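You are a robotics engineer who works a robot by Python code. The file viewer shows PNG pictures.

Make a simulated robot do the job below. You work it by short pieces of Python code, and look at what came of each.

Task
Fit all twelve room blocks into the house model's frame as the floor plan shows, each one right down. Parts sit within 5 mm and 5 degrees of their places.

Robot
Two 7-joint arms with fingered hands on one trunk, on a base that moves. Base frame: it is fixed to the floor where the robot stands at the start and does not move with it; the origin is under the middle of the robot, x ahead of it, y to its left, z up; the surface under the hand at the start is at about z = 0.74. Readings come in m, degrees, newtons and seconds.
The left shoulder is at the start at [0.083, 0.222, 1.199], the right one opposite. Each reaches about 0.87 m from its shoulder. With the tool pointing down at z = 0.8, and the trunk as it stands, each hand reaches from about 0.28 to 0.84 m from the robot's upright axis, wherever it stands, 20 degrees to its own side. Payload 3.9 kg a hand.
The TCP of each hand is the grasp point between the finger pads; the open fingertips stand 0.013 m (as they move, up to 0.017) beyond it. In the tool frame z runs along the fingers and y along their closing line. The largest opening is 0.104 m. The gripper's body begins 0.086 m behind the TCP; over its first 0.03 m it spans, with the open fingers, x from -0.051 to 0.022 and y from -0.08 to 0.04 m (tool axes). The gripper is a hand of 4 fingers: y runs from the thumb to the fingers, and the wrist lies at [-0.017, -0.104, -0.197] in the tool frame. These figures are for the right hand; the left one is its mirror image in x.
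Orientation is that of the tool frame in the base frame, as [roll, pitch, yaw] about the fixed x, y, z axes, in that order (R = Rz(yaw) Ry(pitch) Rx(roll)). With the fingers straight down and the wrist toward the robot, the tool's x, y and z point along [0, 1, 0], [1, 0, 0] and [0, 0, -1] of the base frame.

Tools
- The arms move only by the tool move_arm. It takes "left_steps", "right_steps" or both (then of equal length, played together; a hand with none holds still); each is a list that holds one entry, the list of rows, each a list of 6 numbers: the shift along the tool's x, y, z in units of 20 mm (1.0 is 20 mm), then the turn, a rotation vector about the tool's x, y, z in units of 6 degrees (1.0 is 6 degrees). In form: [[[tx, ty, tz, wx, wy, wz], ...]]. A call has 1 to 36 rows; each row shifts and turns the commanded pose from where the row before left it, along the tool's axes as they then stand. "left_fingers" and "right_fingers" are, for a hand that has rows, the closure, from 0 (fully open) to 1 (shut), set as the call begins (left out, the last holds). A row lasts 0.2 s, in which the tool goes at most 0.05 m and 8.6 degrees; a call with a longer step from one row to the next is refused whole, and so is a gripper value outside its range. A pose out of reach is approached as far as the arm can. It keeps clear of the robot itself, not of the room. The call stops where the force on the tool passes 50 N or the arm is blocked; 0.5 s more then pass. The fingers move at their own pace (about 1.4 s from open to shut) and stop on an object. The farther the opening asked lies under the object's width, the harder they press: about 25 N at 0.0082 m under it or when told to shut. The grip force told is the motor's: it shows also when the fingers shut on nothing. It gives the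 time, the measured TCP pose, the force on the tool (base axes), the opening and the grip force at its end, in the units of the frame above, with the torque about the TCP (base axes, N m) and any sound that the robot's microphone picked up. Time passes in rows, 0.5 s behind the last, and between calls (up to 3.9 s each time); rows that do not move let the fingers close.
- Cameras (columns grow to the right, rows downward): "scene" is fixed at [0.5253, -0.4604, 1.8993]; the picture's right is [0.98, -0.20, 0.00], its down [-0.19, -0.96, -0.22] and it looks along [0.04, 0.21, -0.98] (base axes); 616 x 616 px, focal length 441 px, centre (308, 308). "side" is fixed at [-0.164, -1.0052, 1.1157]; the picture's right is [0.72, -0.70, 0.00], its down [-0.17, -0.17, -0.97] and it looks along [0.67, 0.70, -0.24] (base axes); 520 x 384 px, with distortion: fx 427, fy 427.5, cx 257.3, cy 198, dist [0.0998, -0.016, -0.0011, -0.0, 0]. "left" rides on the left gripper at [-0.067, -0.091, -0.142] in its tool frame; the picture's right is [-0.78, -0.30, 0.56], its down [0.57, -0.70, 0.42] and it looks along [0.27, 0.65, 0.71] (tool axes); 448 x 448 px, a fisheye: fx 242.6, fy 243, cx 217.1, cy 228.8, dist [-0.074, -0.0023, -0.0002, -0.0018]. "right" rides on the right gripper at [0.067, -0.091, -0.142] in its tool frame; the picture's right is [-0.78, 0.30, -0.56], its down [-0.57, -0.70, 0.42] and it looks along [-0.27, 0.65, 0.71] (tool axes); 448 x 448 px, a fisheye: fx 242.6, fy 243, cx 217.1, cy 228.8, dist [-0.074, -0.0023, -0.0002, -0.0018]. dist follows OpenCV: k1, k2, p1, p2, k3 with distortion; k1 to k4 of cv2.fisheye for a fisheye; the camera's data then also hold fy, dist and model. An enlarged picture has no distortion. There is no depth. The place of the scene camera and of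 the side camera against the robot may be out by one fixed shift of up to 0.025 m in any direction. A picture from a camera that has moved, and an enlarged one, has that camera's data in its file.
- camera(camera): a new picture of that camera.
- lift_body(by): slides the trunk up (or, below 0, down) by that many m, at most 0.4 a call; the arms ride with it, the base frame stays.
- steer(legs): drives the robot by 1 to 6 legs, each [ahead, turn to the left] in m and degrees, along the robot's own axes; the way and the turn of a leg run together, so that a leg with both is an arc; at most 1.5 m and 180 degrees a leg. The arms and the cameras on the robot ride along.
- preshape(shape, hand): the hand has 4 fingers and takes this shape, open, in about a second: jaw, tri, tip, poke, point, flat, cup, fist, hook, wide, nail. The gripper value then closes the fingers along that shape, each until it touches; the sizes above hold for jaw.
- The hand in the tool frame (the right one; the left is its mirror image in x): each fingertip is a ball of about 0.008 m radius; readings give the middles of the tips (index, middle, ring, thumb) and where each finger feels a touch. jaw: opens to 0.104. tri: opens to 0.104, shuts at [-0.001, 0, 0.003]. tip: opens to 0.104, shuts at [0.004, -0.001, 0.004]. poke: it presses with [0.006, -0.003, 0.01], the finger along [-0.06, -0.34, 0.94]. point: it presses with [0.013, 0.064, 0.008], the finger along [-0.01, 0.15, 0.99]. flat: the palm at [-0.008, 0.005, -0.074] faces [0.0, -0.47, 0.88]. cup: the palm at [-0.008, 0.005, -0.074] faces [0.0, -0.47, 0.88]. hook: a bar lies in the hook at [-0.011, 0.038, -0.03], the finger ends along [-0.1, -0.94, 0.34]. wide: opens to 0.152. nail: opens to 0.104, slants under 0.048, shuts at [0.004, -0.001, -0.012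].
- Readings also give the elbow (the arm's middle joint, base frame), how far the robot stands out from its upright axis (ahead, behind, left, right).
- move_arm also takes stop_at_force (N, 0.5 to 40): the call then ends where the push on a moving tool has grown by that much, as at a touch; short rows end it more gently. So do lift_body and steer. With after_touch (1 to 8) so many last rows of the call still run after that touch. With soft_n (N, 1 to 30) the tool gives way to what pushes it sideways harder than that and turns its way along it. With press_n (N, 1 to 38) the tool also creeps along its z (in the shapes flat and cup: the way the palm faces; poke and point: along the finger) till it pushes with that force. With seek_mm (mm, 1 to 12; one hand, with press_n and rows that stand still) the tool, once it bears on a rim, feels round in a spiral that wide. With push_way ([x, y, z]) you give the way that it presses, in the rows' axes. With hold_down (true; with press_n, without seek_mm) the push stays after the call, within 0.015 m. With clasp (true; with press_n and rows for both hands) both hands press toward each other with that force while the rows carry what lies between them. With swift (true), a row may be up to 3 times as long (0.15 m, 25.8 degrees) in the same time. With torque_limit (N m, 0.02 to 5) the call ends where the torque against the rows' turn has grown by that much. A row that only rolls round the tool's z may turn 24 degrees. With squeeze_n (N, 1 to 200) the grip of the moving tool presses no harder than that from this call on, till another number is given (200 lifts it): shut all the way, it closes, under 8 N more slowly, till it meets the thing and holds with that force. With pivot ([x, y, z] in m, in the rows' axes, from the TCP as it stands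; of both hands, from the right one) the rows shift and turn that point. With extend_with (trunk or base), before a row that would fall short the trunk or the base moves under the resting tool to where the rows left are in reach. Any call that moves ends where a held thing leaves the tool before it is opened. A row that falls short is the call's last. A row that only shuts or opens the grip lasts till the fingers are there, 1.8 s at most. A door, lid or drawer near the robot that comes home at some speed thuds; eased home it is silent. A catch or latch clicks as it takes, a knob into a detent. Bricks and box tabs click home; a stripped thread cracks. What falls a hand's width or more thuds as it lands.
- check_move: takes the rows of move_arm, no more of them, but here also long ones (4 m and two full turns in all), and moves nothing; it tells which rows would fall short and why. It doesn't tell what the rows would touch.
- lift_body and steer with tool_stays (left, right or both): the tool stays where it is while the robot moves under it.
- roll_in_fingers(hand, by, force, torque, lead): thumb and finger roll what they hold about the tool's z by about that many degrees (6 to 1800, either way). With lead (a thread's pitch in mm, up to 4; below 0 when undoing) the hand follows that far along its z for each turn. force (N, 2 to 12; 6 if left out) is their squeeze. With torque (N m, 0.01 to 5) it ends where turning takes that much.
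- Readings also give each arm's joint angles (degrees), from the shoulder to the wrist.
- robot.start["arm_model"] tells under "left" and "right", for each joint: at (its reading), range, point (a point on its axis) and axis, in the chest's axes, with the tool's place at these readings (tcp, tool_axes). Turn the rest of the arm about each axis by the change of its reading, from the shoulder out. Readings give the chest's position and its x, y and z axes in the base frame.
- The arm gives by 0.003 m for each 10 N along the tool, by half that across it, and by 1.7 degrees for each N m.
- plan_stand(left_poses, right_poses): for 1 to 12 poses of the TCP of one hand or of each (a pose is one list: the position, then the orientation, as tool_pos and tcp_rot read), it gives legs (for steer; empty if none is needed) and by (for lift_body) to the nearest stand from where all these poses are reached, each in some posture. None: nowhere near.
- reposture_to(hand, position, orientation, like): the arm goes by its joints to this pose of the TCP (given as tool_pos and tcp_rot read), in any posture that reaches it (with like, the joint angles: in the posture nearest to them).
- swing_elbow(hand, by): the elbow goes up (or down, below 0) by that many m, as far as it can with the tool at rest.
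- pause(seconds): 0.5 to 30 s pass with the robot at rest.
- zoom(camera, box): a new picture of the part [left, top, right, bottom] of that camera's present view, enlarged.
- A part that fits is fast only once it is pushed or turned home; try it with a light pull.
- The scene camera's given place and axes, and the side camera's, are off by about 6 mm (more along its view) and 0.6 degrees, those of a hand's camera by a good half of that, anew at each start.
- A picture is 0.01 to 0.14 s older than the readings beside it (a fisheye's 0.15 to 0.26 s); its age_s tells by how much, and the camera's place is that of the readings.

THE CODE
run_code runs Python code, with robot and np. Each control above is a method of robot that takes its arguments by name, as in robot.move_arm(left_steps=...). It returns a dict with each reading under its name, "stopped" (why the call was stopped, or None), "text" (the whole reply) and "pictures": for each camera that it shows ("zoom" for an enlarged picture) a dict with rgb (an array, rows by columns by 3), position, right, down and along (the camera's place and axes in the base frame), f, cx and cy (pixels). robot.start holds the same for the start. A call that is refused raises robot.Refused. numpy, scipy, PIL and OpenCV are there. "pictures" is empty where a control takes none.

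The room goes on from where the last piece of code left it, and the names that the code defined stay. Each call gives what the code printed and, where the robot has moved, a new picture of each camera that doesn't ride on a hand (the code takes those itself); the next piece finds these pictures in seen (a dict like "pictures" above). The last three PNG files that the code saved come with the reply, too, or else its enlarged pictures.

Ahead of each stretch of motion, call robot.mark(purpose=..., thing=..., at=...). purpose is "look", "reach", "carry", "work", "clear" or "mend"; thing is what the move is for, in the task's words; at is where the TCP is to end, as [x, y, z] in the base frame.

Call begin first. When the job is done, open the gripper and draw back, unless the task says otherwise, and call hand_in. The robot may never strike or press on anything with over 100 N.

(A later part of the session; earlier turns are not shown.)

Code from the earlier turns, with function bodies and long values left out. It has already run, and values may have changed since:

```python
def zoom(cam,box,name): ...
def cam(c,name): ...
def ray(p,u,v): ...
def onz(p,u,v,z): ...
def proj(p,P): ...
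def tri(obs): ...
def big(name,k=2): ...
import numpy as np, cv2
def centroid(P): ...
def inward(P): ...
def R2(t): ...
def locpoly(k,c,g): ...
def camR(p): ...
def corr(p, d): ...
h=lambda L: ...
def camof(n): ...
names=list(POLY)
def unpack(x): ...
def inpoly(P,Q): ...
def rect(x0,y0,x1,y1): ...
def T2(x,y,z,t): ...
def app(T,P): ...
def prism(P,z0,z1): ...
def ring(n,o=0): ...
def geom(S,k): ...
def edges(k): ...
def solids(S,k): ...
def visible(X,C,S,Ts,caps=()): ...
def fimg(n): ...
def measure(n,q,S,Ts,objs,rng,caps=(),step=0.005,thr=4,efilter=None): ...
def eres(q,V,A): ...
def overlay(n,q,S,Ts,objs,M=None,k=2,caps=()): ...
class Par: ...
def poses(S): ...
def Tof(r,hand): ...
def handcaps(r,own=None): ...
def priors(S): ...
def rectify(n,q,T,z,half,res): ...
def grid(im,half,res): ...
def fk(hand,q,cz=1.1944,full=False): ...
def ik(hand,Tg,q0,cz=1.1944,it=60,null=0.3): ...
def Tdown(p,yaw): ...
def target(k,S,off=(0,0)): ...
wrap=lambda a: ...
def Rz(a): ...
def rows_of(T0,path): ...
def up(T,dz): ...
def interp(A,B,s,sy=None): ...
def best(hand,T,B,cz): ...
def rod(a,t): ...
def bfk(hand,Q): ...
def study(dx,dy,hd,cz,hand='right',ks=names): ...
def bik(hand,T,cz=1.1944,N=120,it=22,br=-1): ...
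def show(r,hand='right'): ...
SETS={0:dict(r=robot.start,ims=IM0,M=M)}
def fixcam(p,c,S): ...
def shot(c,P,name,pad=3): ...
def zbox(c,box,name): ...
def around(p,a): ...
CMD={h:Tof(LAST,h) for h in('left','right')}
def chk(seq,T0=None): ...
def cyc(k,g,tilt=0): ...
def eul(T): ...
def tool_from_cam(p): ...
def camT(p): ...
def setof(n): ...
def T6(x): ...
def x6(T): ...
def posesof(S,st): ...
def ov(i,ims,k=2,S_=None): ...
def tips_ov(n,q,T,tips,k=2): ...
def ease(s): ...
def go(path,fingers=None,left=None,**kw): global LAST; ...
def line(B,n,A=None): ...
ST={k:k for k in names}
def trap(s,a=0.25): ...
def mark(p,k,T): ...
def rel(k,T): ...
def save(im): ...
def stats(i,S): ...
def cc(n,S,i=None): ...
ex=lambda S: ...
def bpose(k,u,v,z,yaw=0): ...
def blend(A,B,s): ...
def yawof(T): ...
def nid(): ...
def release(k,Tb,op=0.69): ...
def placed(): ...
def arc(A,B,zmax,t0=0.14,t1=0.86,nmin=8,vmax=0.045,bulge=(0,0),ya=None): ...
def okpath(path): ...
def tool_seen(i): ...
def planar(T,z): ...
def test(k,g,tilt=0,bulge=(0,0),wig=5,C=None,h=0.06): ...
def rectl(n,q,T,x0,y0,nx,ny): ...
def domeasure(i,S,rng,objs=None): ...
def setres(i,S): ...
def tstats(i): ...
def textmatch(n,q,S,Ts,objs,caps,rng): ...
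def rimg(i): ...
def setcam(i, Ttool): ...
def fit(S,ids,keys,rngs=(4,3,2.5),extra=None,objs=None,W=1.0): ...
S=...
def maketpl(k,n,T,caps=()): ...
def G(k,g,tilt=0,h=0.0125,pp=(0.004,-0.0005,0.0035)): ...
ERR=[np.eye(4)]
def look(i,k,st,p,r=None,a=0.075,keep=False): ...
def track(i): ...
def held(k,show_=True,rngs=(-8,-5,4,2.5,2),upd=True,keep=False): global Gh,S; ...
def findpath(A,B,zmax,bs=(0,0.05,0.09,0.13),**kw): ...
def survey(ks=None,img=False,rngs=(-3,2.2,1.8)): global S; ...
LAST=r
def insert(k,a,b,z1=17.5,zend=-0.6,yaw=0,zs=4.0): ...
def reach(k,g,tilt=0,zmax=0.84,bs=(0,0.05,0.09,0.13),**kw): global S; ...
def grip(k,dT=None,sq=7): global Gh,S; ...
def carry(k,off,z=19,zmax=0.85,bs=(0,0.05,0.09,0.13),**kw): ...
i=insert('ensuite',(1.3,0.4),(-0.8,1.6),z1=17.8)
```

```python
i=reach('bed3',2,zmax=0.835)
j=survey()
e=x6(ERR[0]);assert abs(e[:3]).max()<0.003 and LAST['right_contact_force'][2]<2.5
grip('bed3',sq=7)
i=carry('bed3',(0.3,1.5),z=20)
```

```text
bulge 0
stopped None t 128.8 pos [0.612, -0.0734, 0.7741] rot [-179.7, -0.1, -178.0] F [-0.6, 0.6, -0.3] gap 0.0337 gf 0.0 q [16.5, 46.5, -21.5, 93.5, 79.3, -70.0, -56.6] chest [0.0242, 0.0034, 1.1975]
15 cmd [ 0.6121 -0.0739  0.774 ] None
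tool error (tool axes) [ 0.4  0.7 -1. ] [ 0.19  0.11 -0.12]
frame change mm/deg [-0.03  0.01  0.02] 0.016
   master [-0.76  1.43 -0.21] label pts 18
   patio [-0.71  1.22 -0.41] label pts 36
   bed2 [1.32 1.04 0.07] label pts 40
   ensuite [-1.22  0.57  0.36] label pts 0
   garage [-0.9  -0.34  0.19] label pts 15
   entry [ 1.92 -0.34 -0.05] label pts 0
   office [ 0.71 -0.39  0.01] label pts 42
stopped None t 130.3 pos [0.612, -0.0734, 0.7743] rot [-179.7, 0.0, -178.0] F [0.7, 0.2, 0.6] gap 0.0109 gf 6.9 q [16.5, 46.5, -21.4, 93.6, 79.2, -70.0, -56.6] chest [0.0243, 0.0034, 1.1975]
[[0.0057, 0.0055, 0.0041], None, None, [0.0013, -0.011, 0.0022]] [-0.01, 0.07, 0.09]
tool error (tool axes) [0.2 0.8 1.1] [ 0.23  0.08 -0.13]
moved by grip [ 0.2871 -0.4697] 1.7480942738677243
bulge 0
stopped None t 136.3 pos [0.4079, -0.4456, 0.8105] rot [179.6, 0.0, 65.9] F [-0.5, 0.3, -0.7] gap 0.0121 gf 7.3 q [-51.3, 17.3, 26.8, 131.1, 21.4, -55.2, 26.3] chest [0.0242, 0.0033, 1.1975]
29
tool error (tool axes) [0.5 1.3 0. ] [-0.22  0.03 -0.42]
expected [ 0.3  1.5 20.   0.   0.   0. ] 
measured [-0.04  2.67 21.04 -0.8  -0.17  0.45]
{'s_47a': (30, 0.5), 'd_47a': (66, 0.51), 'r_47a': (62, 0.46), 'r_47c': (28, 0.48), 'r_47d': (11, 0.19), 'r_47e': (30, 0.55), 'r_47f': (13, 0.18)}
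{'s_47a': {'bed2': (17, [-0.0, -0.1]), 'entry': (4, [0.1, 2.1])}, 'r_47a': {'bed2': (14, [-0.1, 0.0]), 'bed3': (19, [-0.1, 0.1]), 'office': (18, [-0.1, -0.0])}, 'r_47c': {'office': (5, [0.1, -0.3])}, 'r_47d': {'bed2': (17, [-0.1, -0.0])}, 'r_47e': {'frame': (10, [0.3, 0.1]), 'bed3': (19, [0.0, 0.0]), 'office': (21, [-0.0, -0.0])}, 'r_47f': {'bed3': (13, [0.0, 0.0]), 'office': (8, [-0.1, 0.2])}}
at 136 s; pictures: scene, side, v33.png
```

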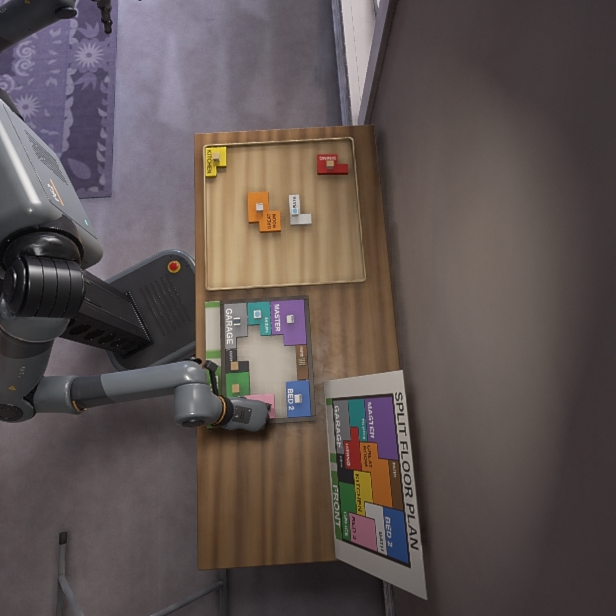

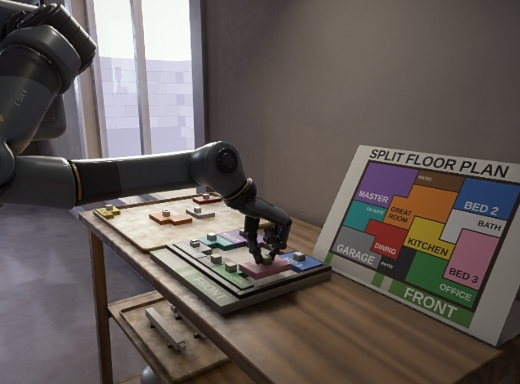

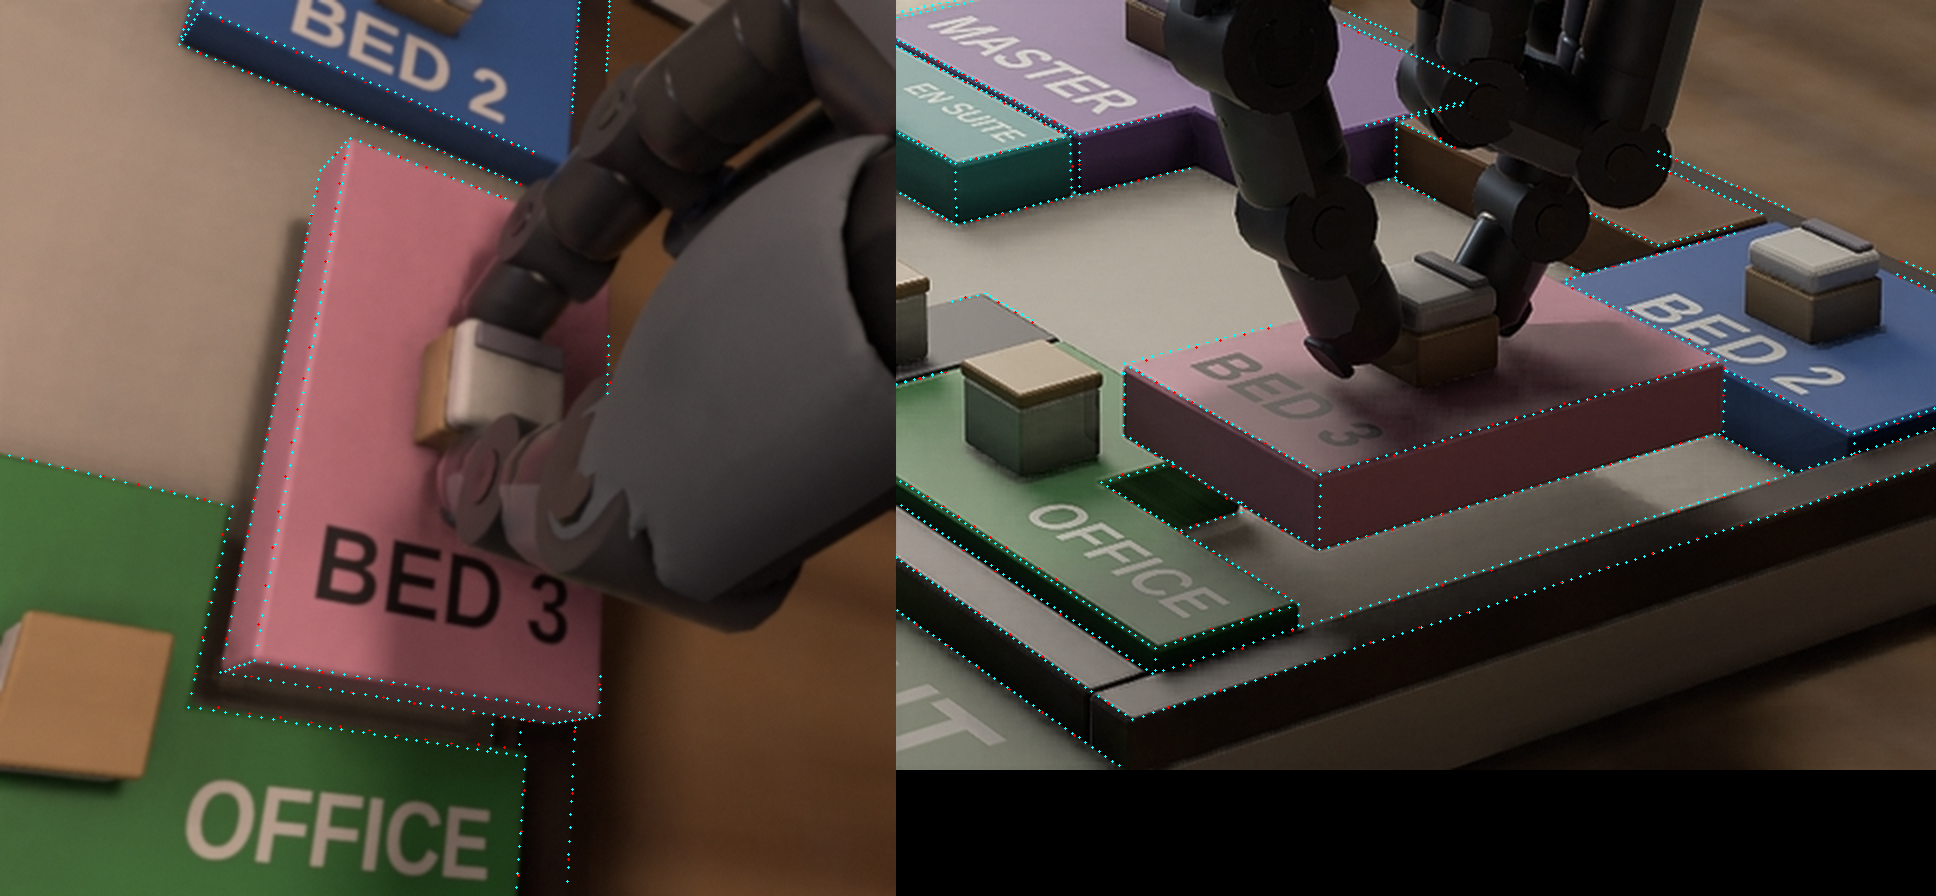

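```python
j=survey(['master','ensuite','garage','entry','patio'])
S['office@f']=x6(np.linalg.inv(T2(*S['frame']))@bpose('office',0.74,-0.37,0,-0.02))[[0,1,5]]
S=fit(S,[i],[f'nr{i}',f'h{i}'],rngs=(2.5,2));print(rel('bed3',T6(S[f'h{i}'])))
Gh=np.linalg.inv(T6(S[f'h{i}']))@CMD['right']
k='bed3';P1=bpose(k,1.3,1.5,18.5)@Gh
path=[blend(CMD['right'],P1,0.6),P1]+[bpose(k,*a)@Gh for a in[(1.3,1.5,15.5),(1.2,1.5,13),(0.6,1.5,12.2),(0.05,1.5,11.8),(0.0,1.5,10.5),(0.0,1.5,8),(0.1,1.2,4.5),(0.3,0,2),(0.5,-1.0,0.8),(0.6,-1.2,0),(0.6,-1.2,-0.6),(0.6,-1.2,-0.6)]]
assert okpath(path)
go(path,stop_at_force=4)
i=held(k,rngs=(-3,2.2,1.8),keep=True)
```

```text
frame change mm/deg [0.04 0.01 0.03] -0.02
   master [-0.87  1.27 -0.02] label pts 62
   patio [-0.73  1.2  -0.39] label pts 36
   bed2 [1.32 1.04 0.07] label pts 40
   ensuite [-0.95  1.06  0.01] label pts 32
   garage [-0.71 -0.46  0.05] label pts 102
   entry [ 1.06 -0.43 -0.2 ] label pts 36
   office [ 0.71 -0.39  0.01] label pts 0
[-0.    2.69 21.03 -0.79 -0.16  0.45]
stopped None t 139.3 pos [0.4052, -0.4445, 0.7895] rot [179.3, -0.2, 65.4] F [0.9, -0.1, 0.1] gap 0.0121 gf 6.7 q [-50.7, 15.2, 25.0, 128.4, 18.9, -51.9, 25.8] chest [0.0242, 0.0034, 1.1975]
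tool error (tool axes) [ 0.7  1.7 -0.5] [ 0.17 -0.15 -0.29]
expected [ 0.6 -1.2 -0.6  0.   0.   0. ] 
measured [ 0.78 -0.72 -0.61 -0.75 -0.08 -0.13]
{'s_49a': (30, 0.63), 'd_49a': (35, 0.25), 'r_49a': (45, 0.54), 'r_49c': (19, 0.52), 'r_49d': (10, 0.62), 'r_49e': (15, 0.47), 'r_49f': (8, 0.39)}
{'s_49a': {'bed2': (17, [-0.0, -0.1]), 'entry': (3, [-0.0, -0.1])}, 'r_49a': {'bed2': (2, [-0.0, -0.1]), 'bed3': (19, [-0.1, -0.0]), 'office': (21, [-0.1, -0.1])}, 'r_49c': {'office': (3, [0.1, -0.3])}, 'r_49d': {'bed2': (17, [-0.1, 0.1])}, 'r_49e': {'frame': (11, [0.4, 0.4]), 'bed3': (19, [0.0, 0.0]), 'office': (21, [-0.1, -0.1])}, 'r_49f': {'frame': (4, [0.2, 0.6]), 'bed3': (13, [0.0, 0.0]), 'office': (13, [-0.1, 0.0])}}
at 139 s; pictures: scene, side, v34.png
```

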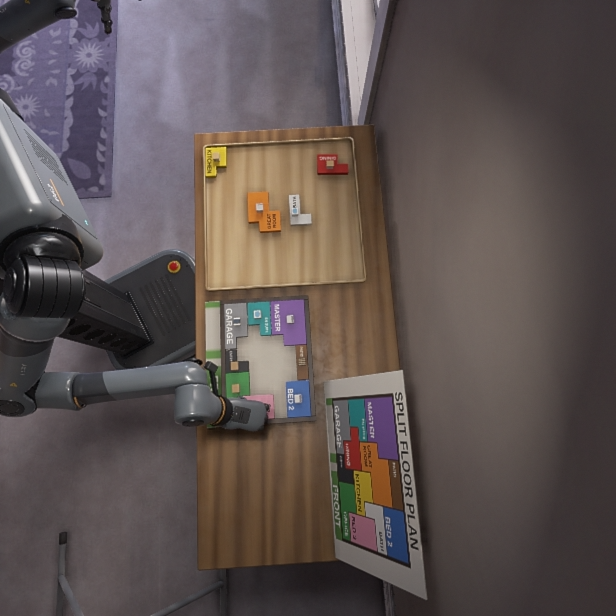

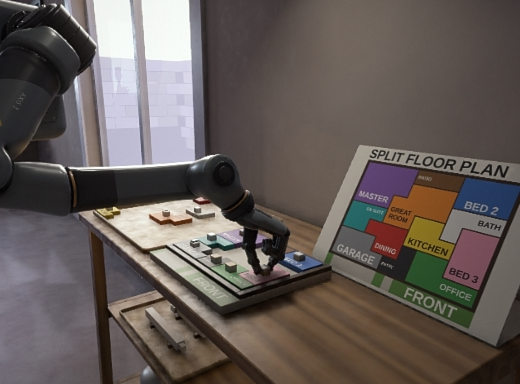

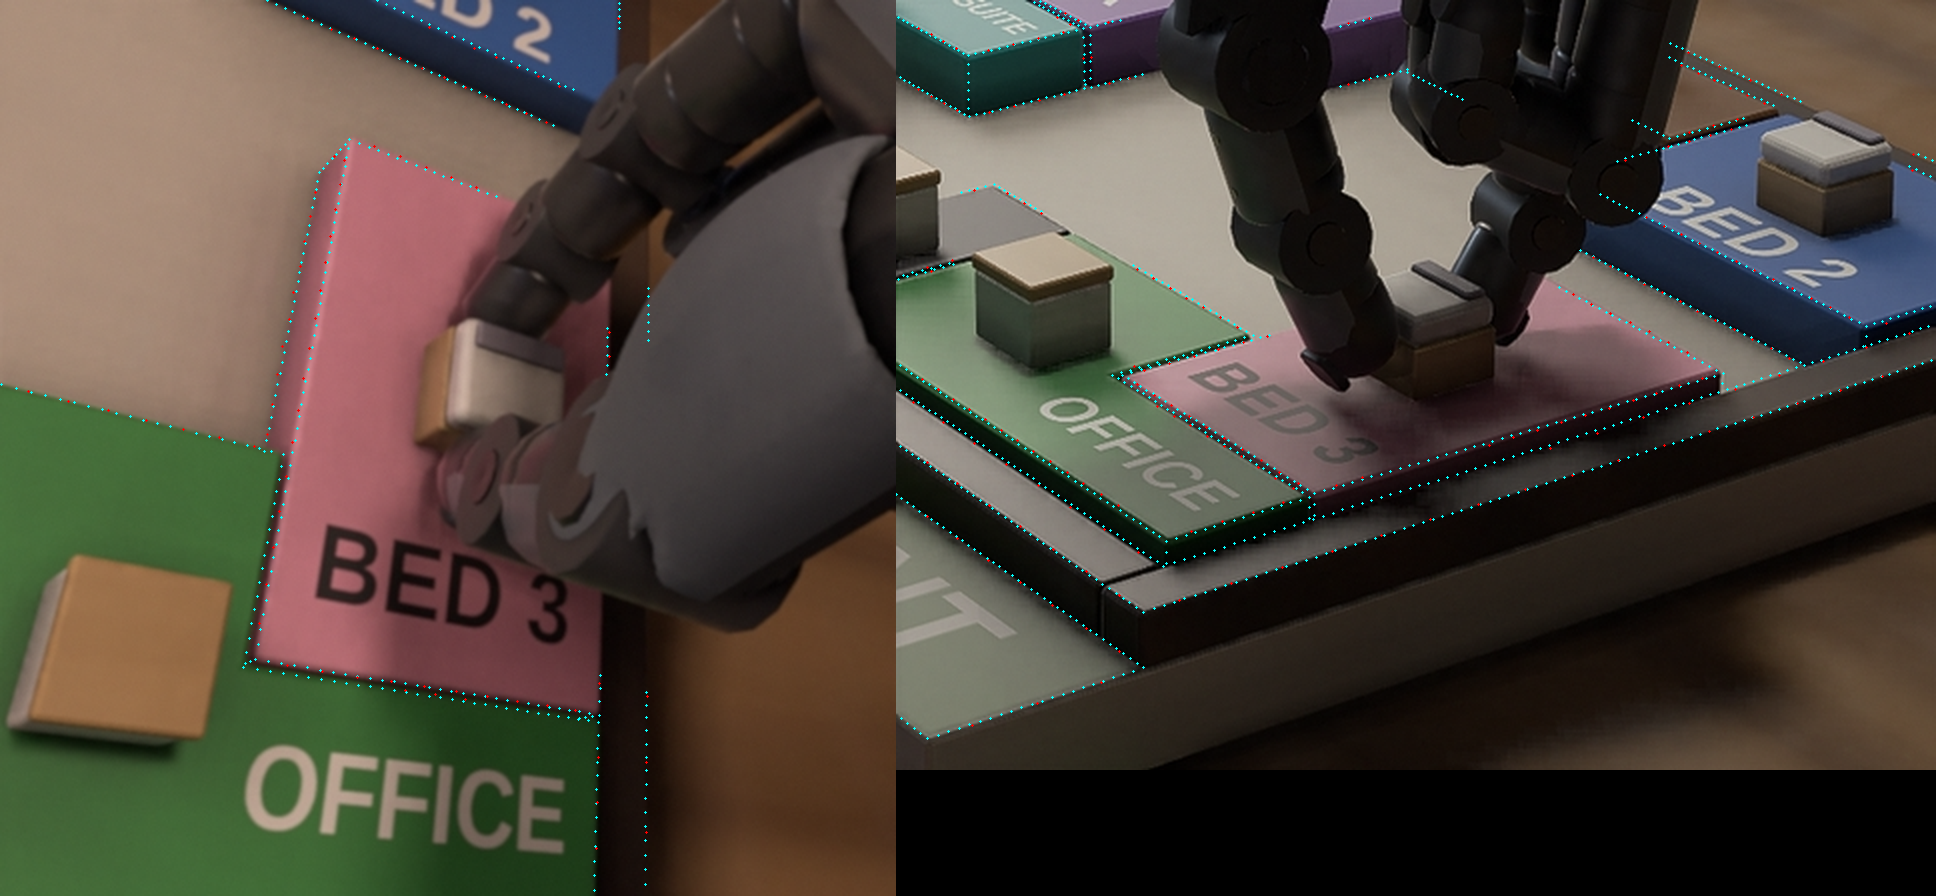

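```python
_survey=survey if '_survey' not in globals() else _survey
def survey(ks=None):
    global S
    old={k:S[k+'@f'].copy() for k in names if ST[k].endswith('@f')};f0=S['frame'].copy()
    j=_survey(ks)
    for k in old:
        if sum(len(D.get(k,[])) for D in SETS[j]['P'].values())<25: S[k+'@f']=old[k];print('   kept old',k)
    S['frame']=f0
    return j
release('bed3',T6(S[f'h{i}']),op=0.71)
test('dining',3);test('dining',3,bulge=(0.05,0))
i=reach('dining',3)
j=survey()
save(ov(i,[f'r_{i}a',f'd_{i}a']))
```

```text
stopped None t 141.7 pos [0.4047, -0.4449, 0.8183] rot [179.3, -0.2, 65.4] F [0.6, -0.2, 0.5] gap 0.0282 gf 0.0 q [-52.2, 16.7, 27.6, 132.5, 21.6, -55.4, 26.5] chest [0.0242, 0.0034, 1.1974]
dining 3 0 (0, 0) 66 158 [10, 11, 12, 19, 20, 21, 22] every row is in reach
dining 3 0 (0.05, 0) 66 158 [10, 11, 12, 19, 20, 21, 22] every row is in reach
bulge 0
stopped None t 148.5 pos [0.7257, 0.1839, 0.7739] rot [179.9, 0.2, 65.7] F [-0.6, -0.1, 0.0] gap 0.0332 gf 0.1 q [64.8, -4.6, -65.3, 19.8, 24.2, -66.0, 95.0] chest [0.0246, 0.0043, 1.1951]
31 cmd [0.7273 0.183  0.774 ] None
tool error (tool axes) [ 1.7 -3.1  1.3] [ 0.07 -0.16 -0.19]
frame change mm/deg [-0.02 -0.   -0.09] 0.008
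   master [-0.88  1.29 -0.04] label pts 62
   patio [-0.73  1.21 -0.38] label pts 36
   bed2 [1.31 1.04 0.08] label pts 40
   bed3 [ 0.82 -1.14 -0.2 ] label pts 40
   ensuite [-0.97  1.07  0.03] label pts 32
   garage [-0.75 -0.45  0.04] label pts 102
   entry [ 1.04 -0.44 -0.2 ] label pts 36
   office [ 0.78 -0.56 -0.27] label pts 42
at 148 s; pictures: scene, side, v35.png
```

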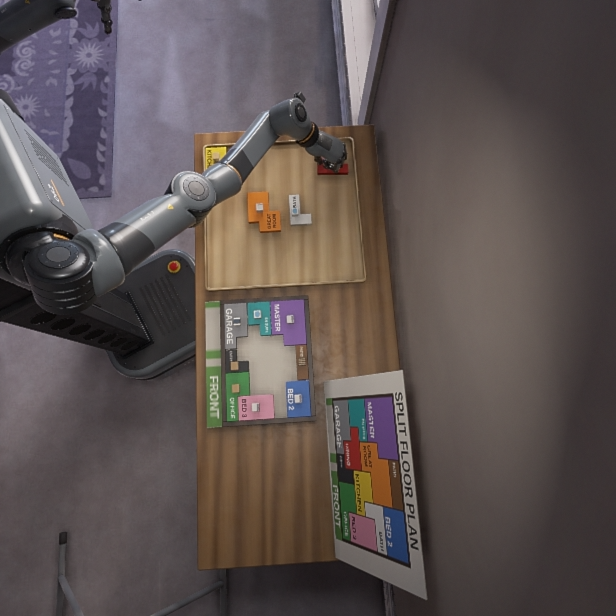

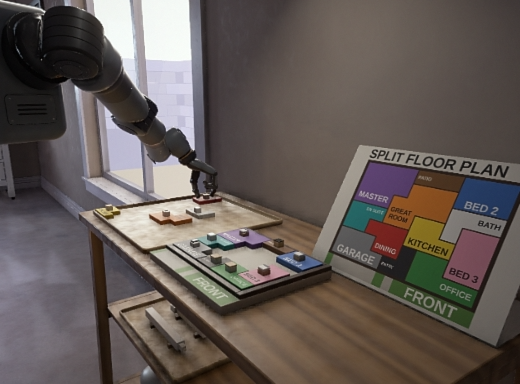

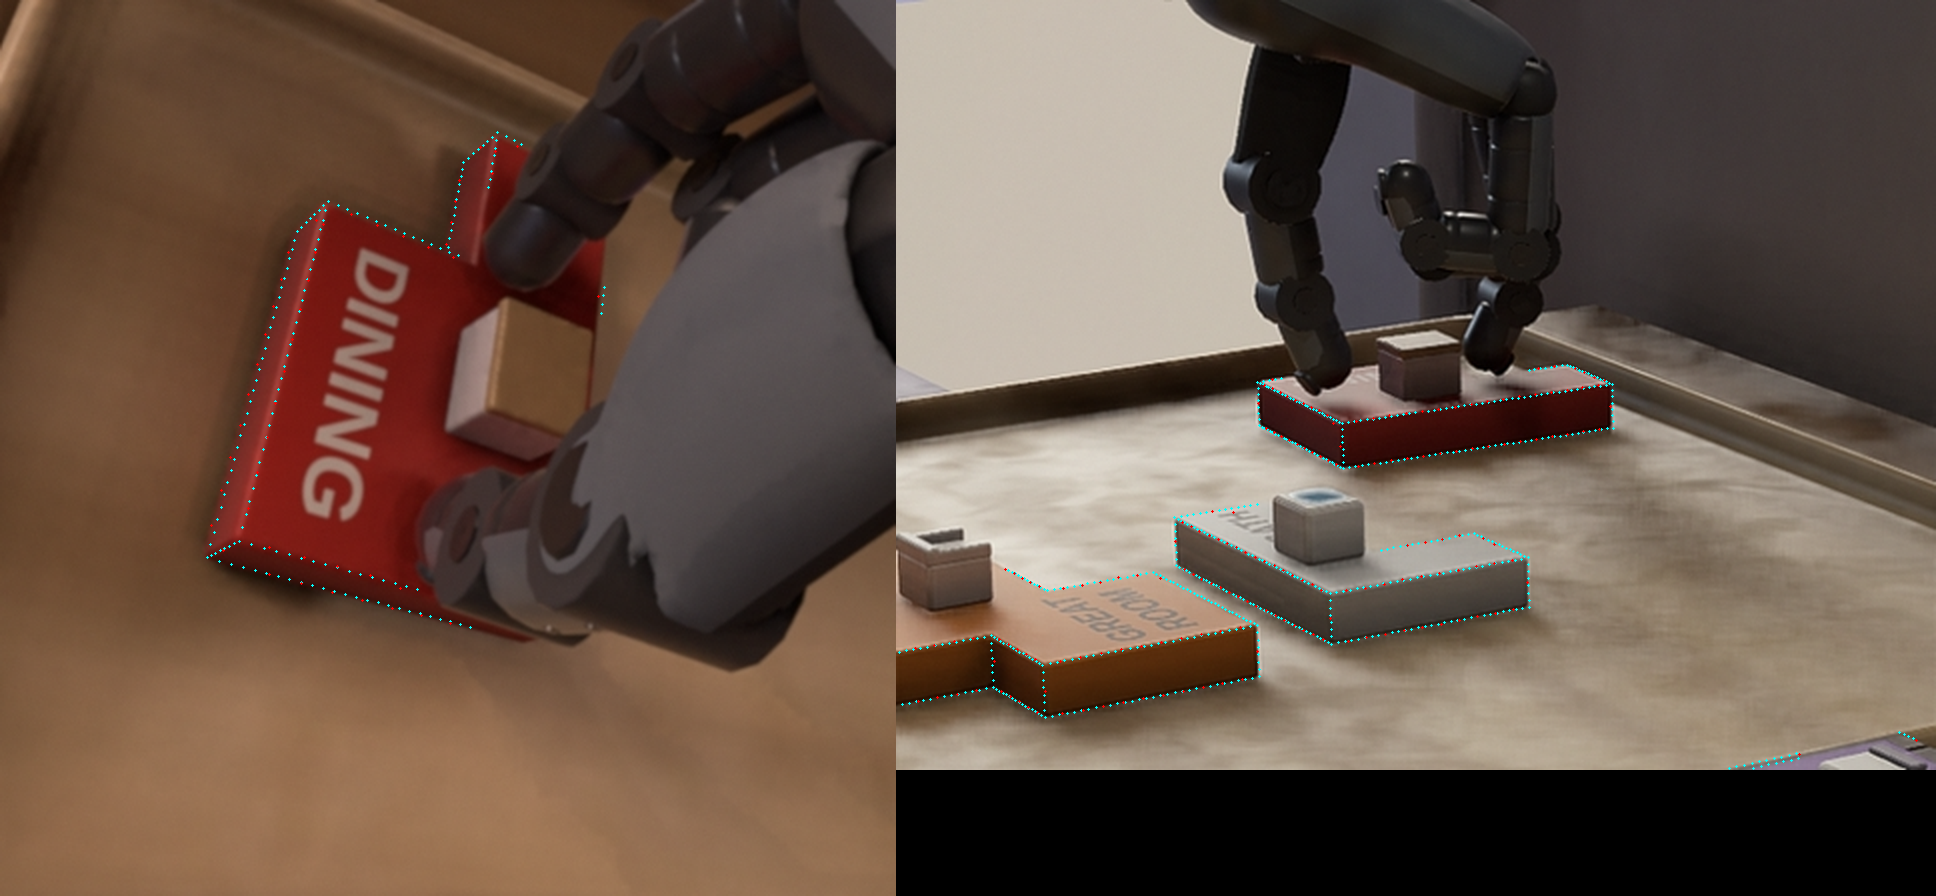

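```python
C=CMD['right'].copy();C[:3,3]+=C[:3,:3]@np.array([-0.002,0.002,0])
j=grip('dining',C,sq=7)
assert all(LAST['right_touch'][a] is not None for a in(0,3))
i=carry('dining',(-0.5,1.0),z=20)
```

```text
stopped None t 149.8 pos [0.7268, 0.1817, 0.775] rot [179.9, 0.2, 65.7] F [0.3, -0.9, -0.4] gap 0.0164 gf 7.3 q [64.0, -3.6, -64.1, 21.5, 22.7, -66.7, 95.0] chest [0.0249, 0.0041, 1.1952]
[[0.0071, 0.0084, 0.0042], None, None, [0.0009, -0.0096, 0.0034]] [0.04, 0.18, 0.28]
tool error (tool axes) [ 2.6 -3.2  0.2] [ 0.03 -0.36 -0.22]
moved by grip [ 0.2773 -1.0676] 0.09589699600823046
bulge 0
stopped None t 156.3 pos [0.422, -0.2853, 0.809] rot [-179.8, -0.2, 158.6] F [0.1, -0.3, -1.1] gap 0.0159 gf 7.2 q [-51.4, 55.8, 23.5, 129.2, 89.9, -56.2, -55.7] chest [0.0248, 0.0042, 1.1963]
28
tool error (tool axes) [ 0.1 -0.9  0.4] [ 0.16  0.2  -0.32]
expected [-0.5  1.  20.   0.   0.   0. ] 
measured [ 0.95  0.69 19.82 -0.81 -1.06  1.78]
{'d_53a': (54, 0.54), 'r_53a': (58, 0.77), 'r_53c': (26, 0.9), 'r_53d': (7, 0.77), 'r_53e': (25, 0.66), 'r_53f': (11, 0.73)}
{'s_53a': {'master': (31, [0.0, 0.0]), 'bed2': (4, [-0.1, 0.0]), 'ensuite': (9, [-0.1, -0.1]), 'garage': (38, [-0.0, -0.1])}, 'r_53a': {'ensuite': (6, [-0.1, -0.0]), 'dining': (15, [-0.2, 0.1]), 'garage': (25, [-0.0, -0.0]), 'entry': (7, [-0.1, -0.0])}, 'r_53c': {'frame': (6, [-0.2, 0.1]), 'dining': (2, [-0.1, 0.1]), 'garage': (33, [0.1, 0.0]), 'entry': (8, [-0.0, -0.0])}, 'r_53d': {'garage': (28, [-0.0, -0.0])}, 'r_53e': {'dining': (4, [-0.1, -0.1]), 'entry': (2, [-0.0, -0.0])}, 'r_53f': {'patio': (7, [-0.2, 0.0]), 'bed2': (11, [-0.0, -0.1])}}
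at 156 s; pictures: scene, side, v36.png
```

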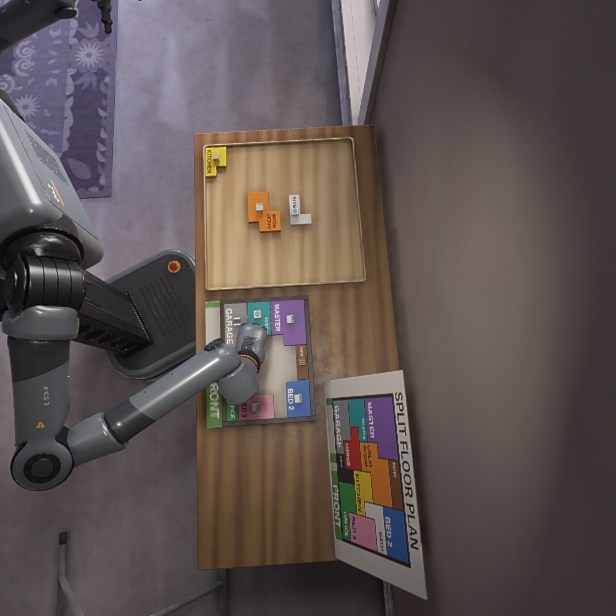

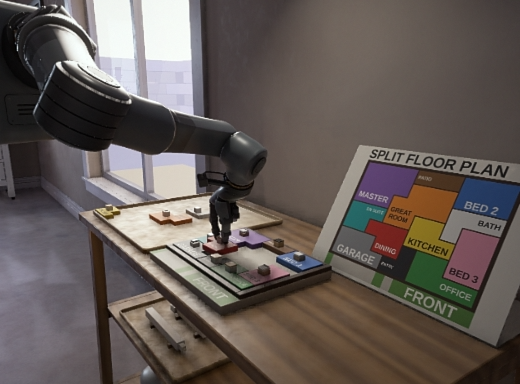

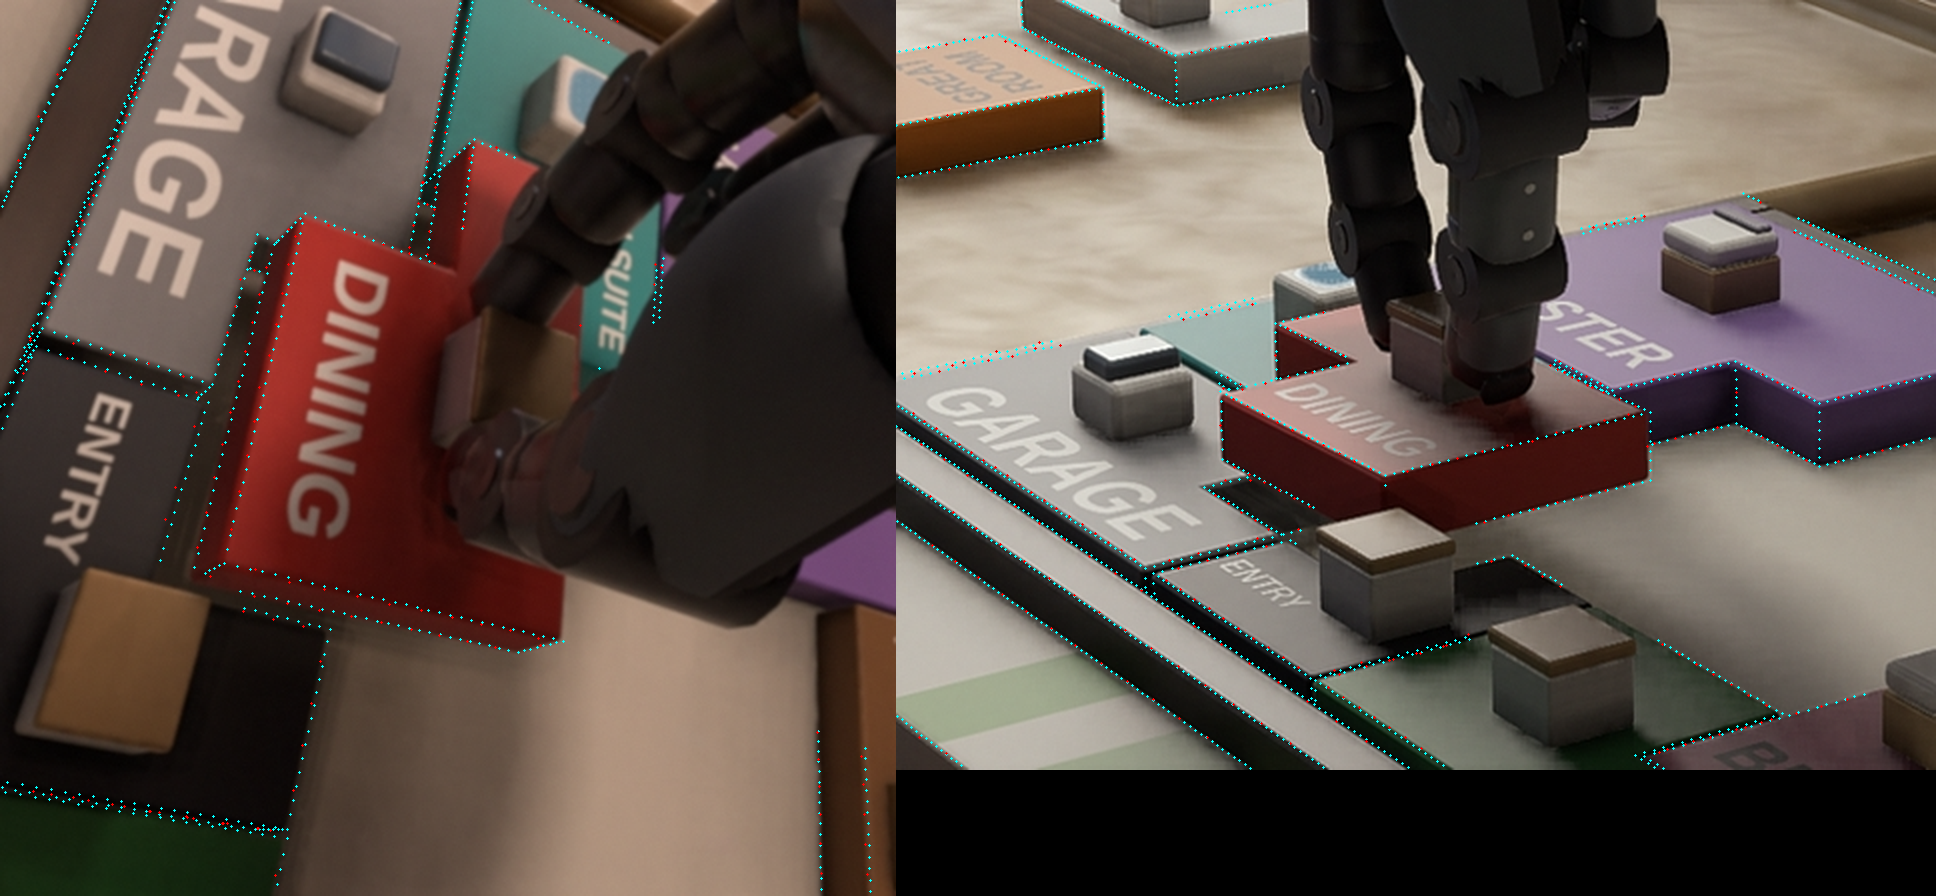

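```python
i=insert('dining',(0.15,0.3),(-1.3,-1.2),z1=18)
```

```text
stopped None t 158.7 pos [0.4216, -0.283, 0.7894] rot [178.7, 0.8, 156.9] F [-0.1, -0.2, -0.3] gap 0.0159 gf 7.1 q [-51.0, 53.6, 20.2, 128.0, 87.6, -52.8, -57.0] chest [0.0248, 0.0043, 1.1963]
tool error (tool axes) [-0.5 -1.   0.3] [ 0.09 -0.27 -0.25]
expected [-1.3 -1.2 -0.6  0.   0.   0. ] 
measured [-0.95 -0.81 -0.36 -0.6  -0.07 -0.14]
{'d_54a': (25, 0.41), 'r_54a': (34, 0.87), 'r_54c': (8, 1.24), 'r_54d': (2, 0.15), 'r_54e': (19, 0.79), 'r_54f': (10, 0.55)}
{'s_54a': {'master': (31, [0.1, 0.0]), 'bed2': (5, [-0.0, 0.0]), 'ensuite': (11, [0.0, -0.1]), 'garage': (38, [0.1, -0.1])}, 'r_54a': {'dining': (15, [-0.1, 0.1]), 'garage': (19, [-0.0, -0.0]), 'entry': (8, [-0.2, -0.1])}, 'r_54c': {'frame': (2, [-0.1, 0.0]), 'dining': (2, [-0.1, 0.0]), 'garage': (26, [0.1, 0.0]), 'entry': (8, [-0.1, -0.1])}, 'r_54d': {'garage': (30, [-0.0, 0.1])}, 'r_54e': {'dining': (4, [-0.1, -0.0]), 'entry': (2, [-0.1, -0.1])}, 'r_54f': {'patio': (7, [-0.1, -0.0]), 'bed2': (10, [0.0, -0.1])}}
at 159 s; pictures: scene, side, v37.png
```

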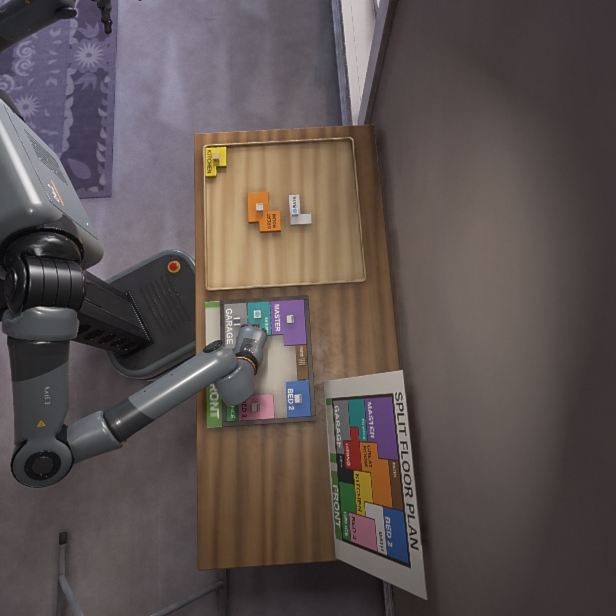

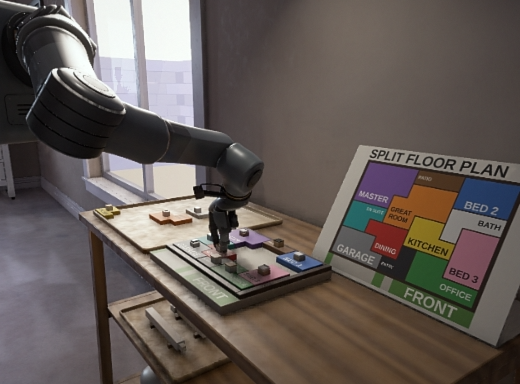

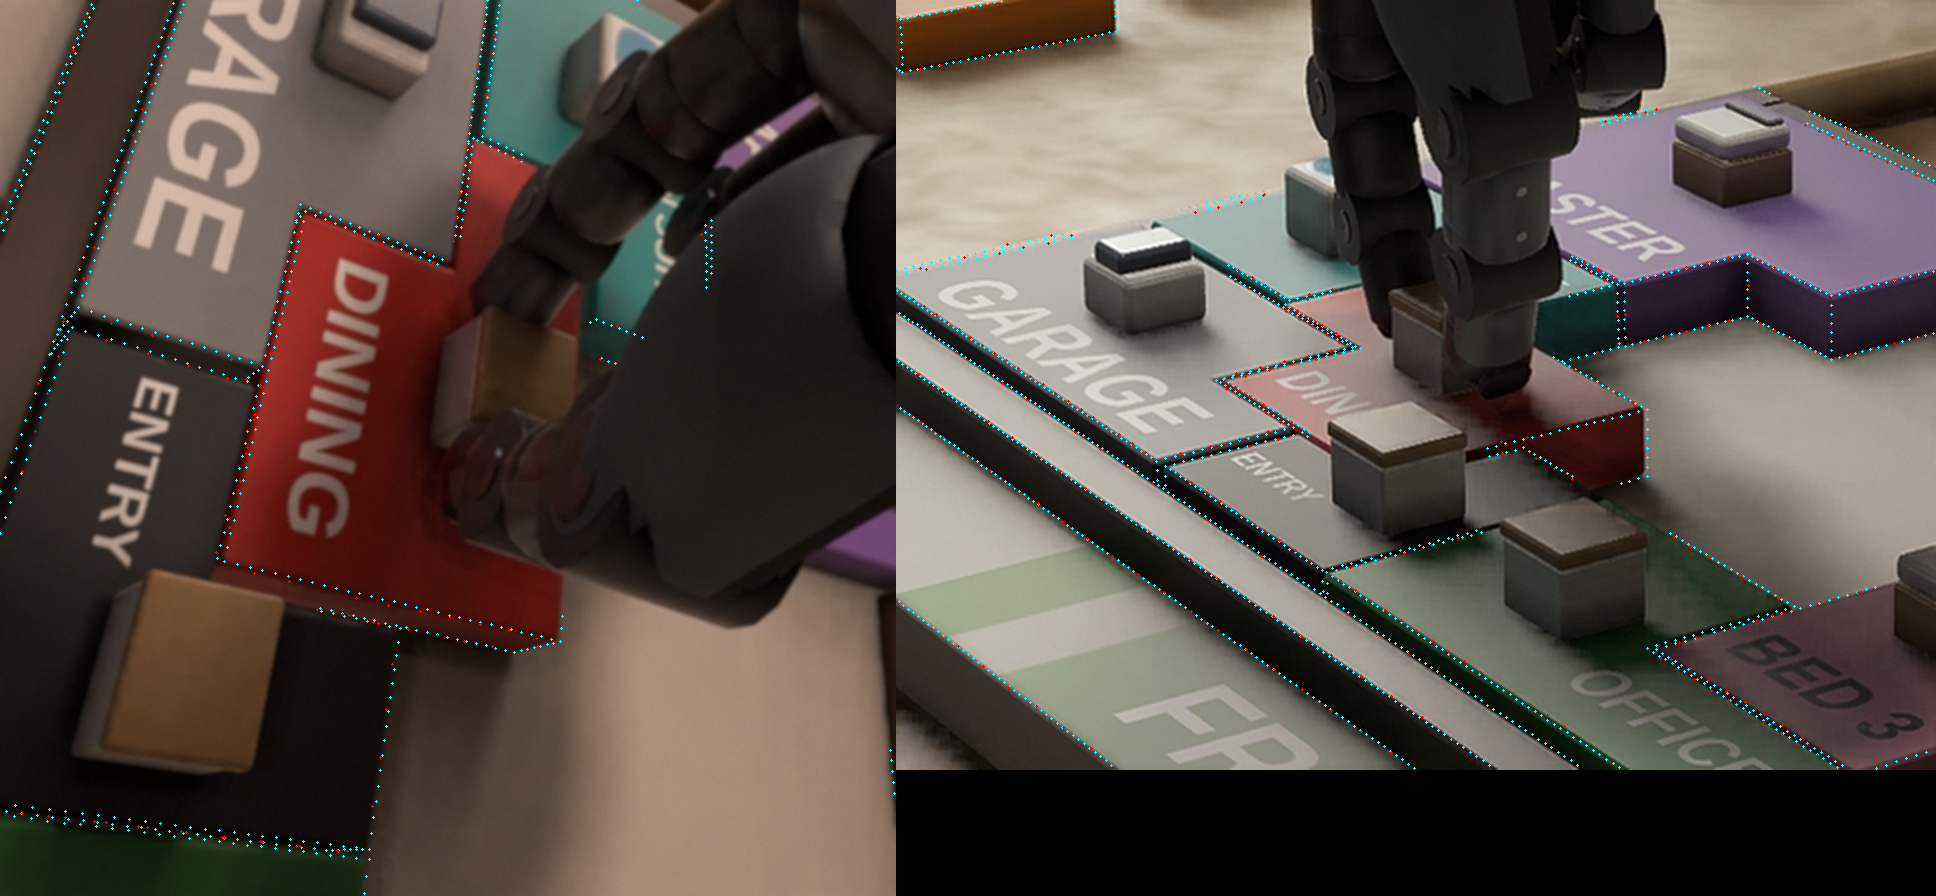

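```python
release('dining',T6(S[f'h{i}']),op=0.70)
test('bath',1);test('bath',1,bulge=(0.05,0))
i=reach('bath',1)
j=survey()
save(ov(i,[f'r_{i}a',f'd_{i}a']))
```

```text
stopped None t 161.0 pos [0.4199, -0.2834, 0.819] rot [178.7, 0.9, 156.9] F [0.2, 0.3, -0.8] gap 0.0305 gf 0.0 q [-53.4, 53.7, 25.5, 131.6, 89.4, -55.3, -54.8] chest [0.0247, 0.0044, 1.1963]
bath 1 0 (0, 0) 158 -22 [5, 6, 7, 16, 17, 18, 19] every row is in reach
bath 1 0 (0.05, 0) 158 -22 [5, 6, 7, 16, 17, 18, 19] every row is in reach
bulge 0
stopped None t 164.7 pos [0.6084, 0.0597, 0.7746] rot [180.0, 0.0, 158.4] F [-0.1, -0.6, 0.2] gap 0.0335 gf 0.0 q [23.3, 39.6, -38.5, 98.4, 51.8, -54.7, -11.0] chest [0.0242, 0.0041, 1.1948]
18 cmd [0.6089 0.06   0.774 ] None
tool error (tool axes) [ 1.3  0.7 -2.3] [-0.02  0.04 -0.03]
frame change mm/deg [-0.   -0.   -0.09] 0.006
   master [-0.88  1.28 -0.05] label pts 62
   patio [-0.73  1.2  -0.39] label pts 36
   bed2 [1.31 1.03 0.09] label pts 40
   bed3 [ 0.82 -1.14 -0.21] label pts 40
   ensuite [-0.96  1.04  0.07] label pts 32
   dining [-1.19 -0.73 -0.23] label pts 60
   garage [-0.77 -0.33 -0.11] label pts 8
   entry [ 1.01 -0.39 -0.09] label pts 32
   office [ 0.78 -0.59 -0.24] label pts 42
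   kept old garage
at 165 s; pictures: scene, side, v38.png
```

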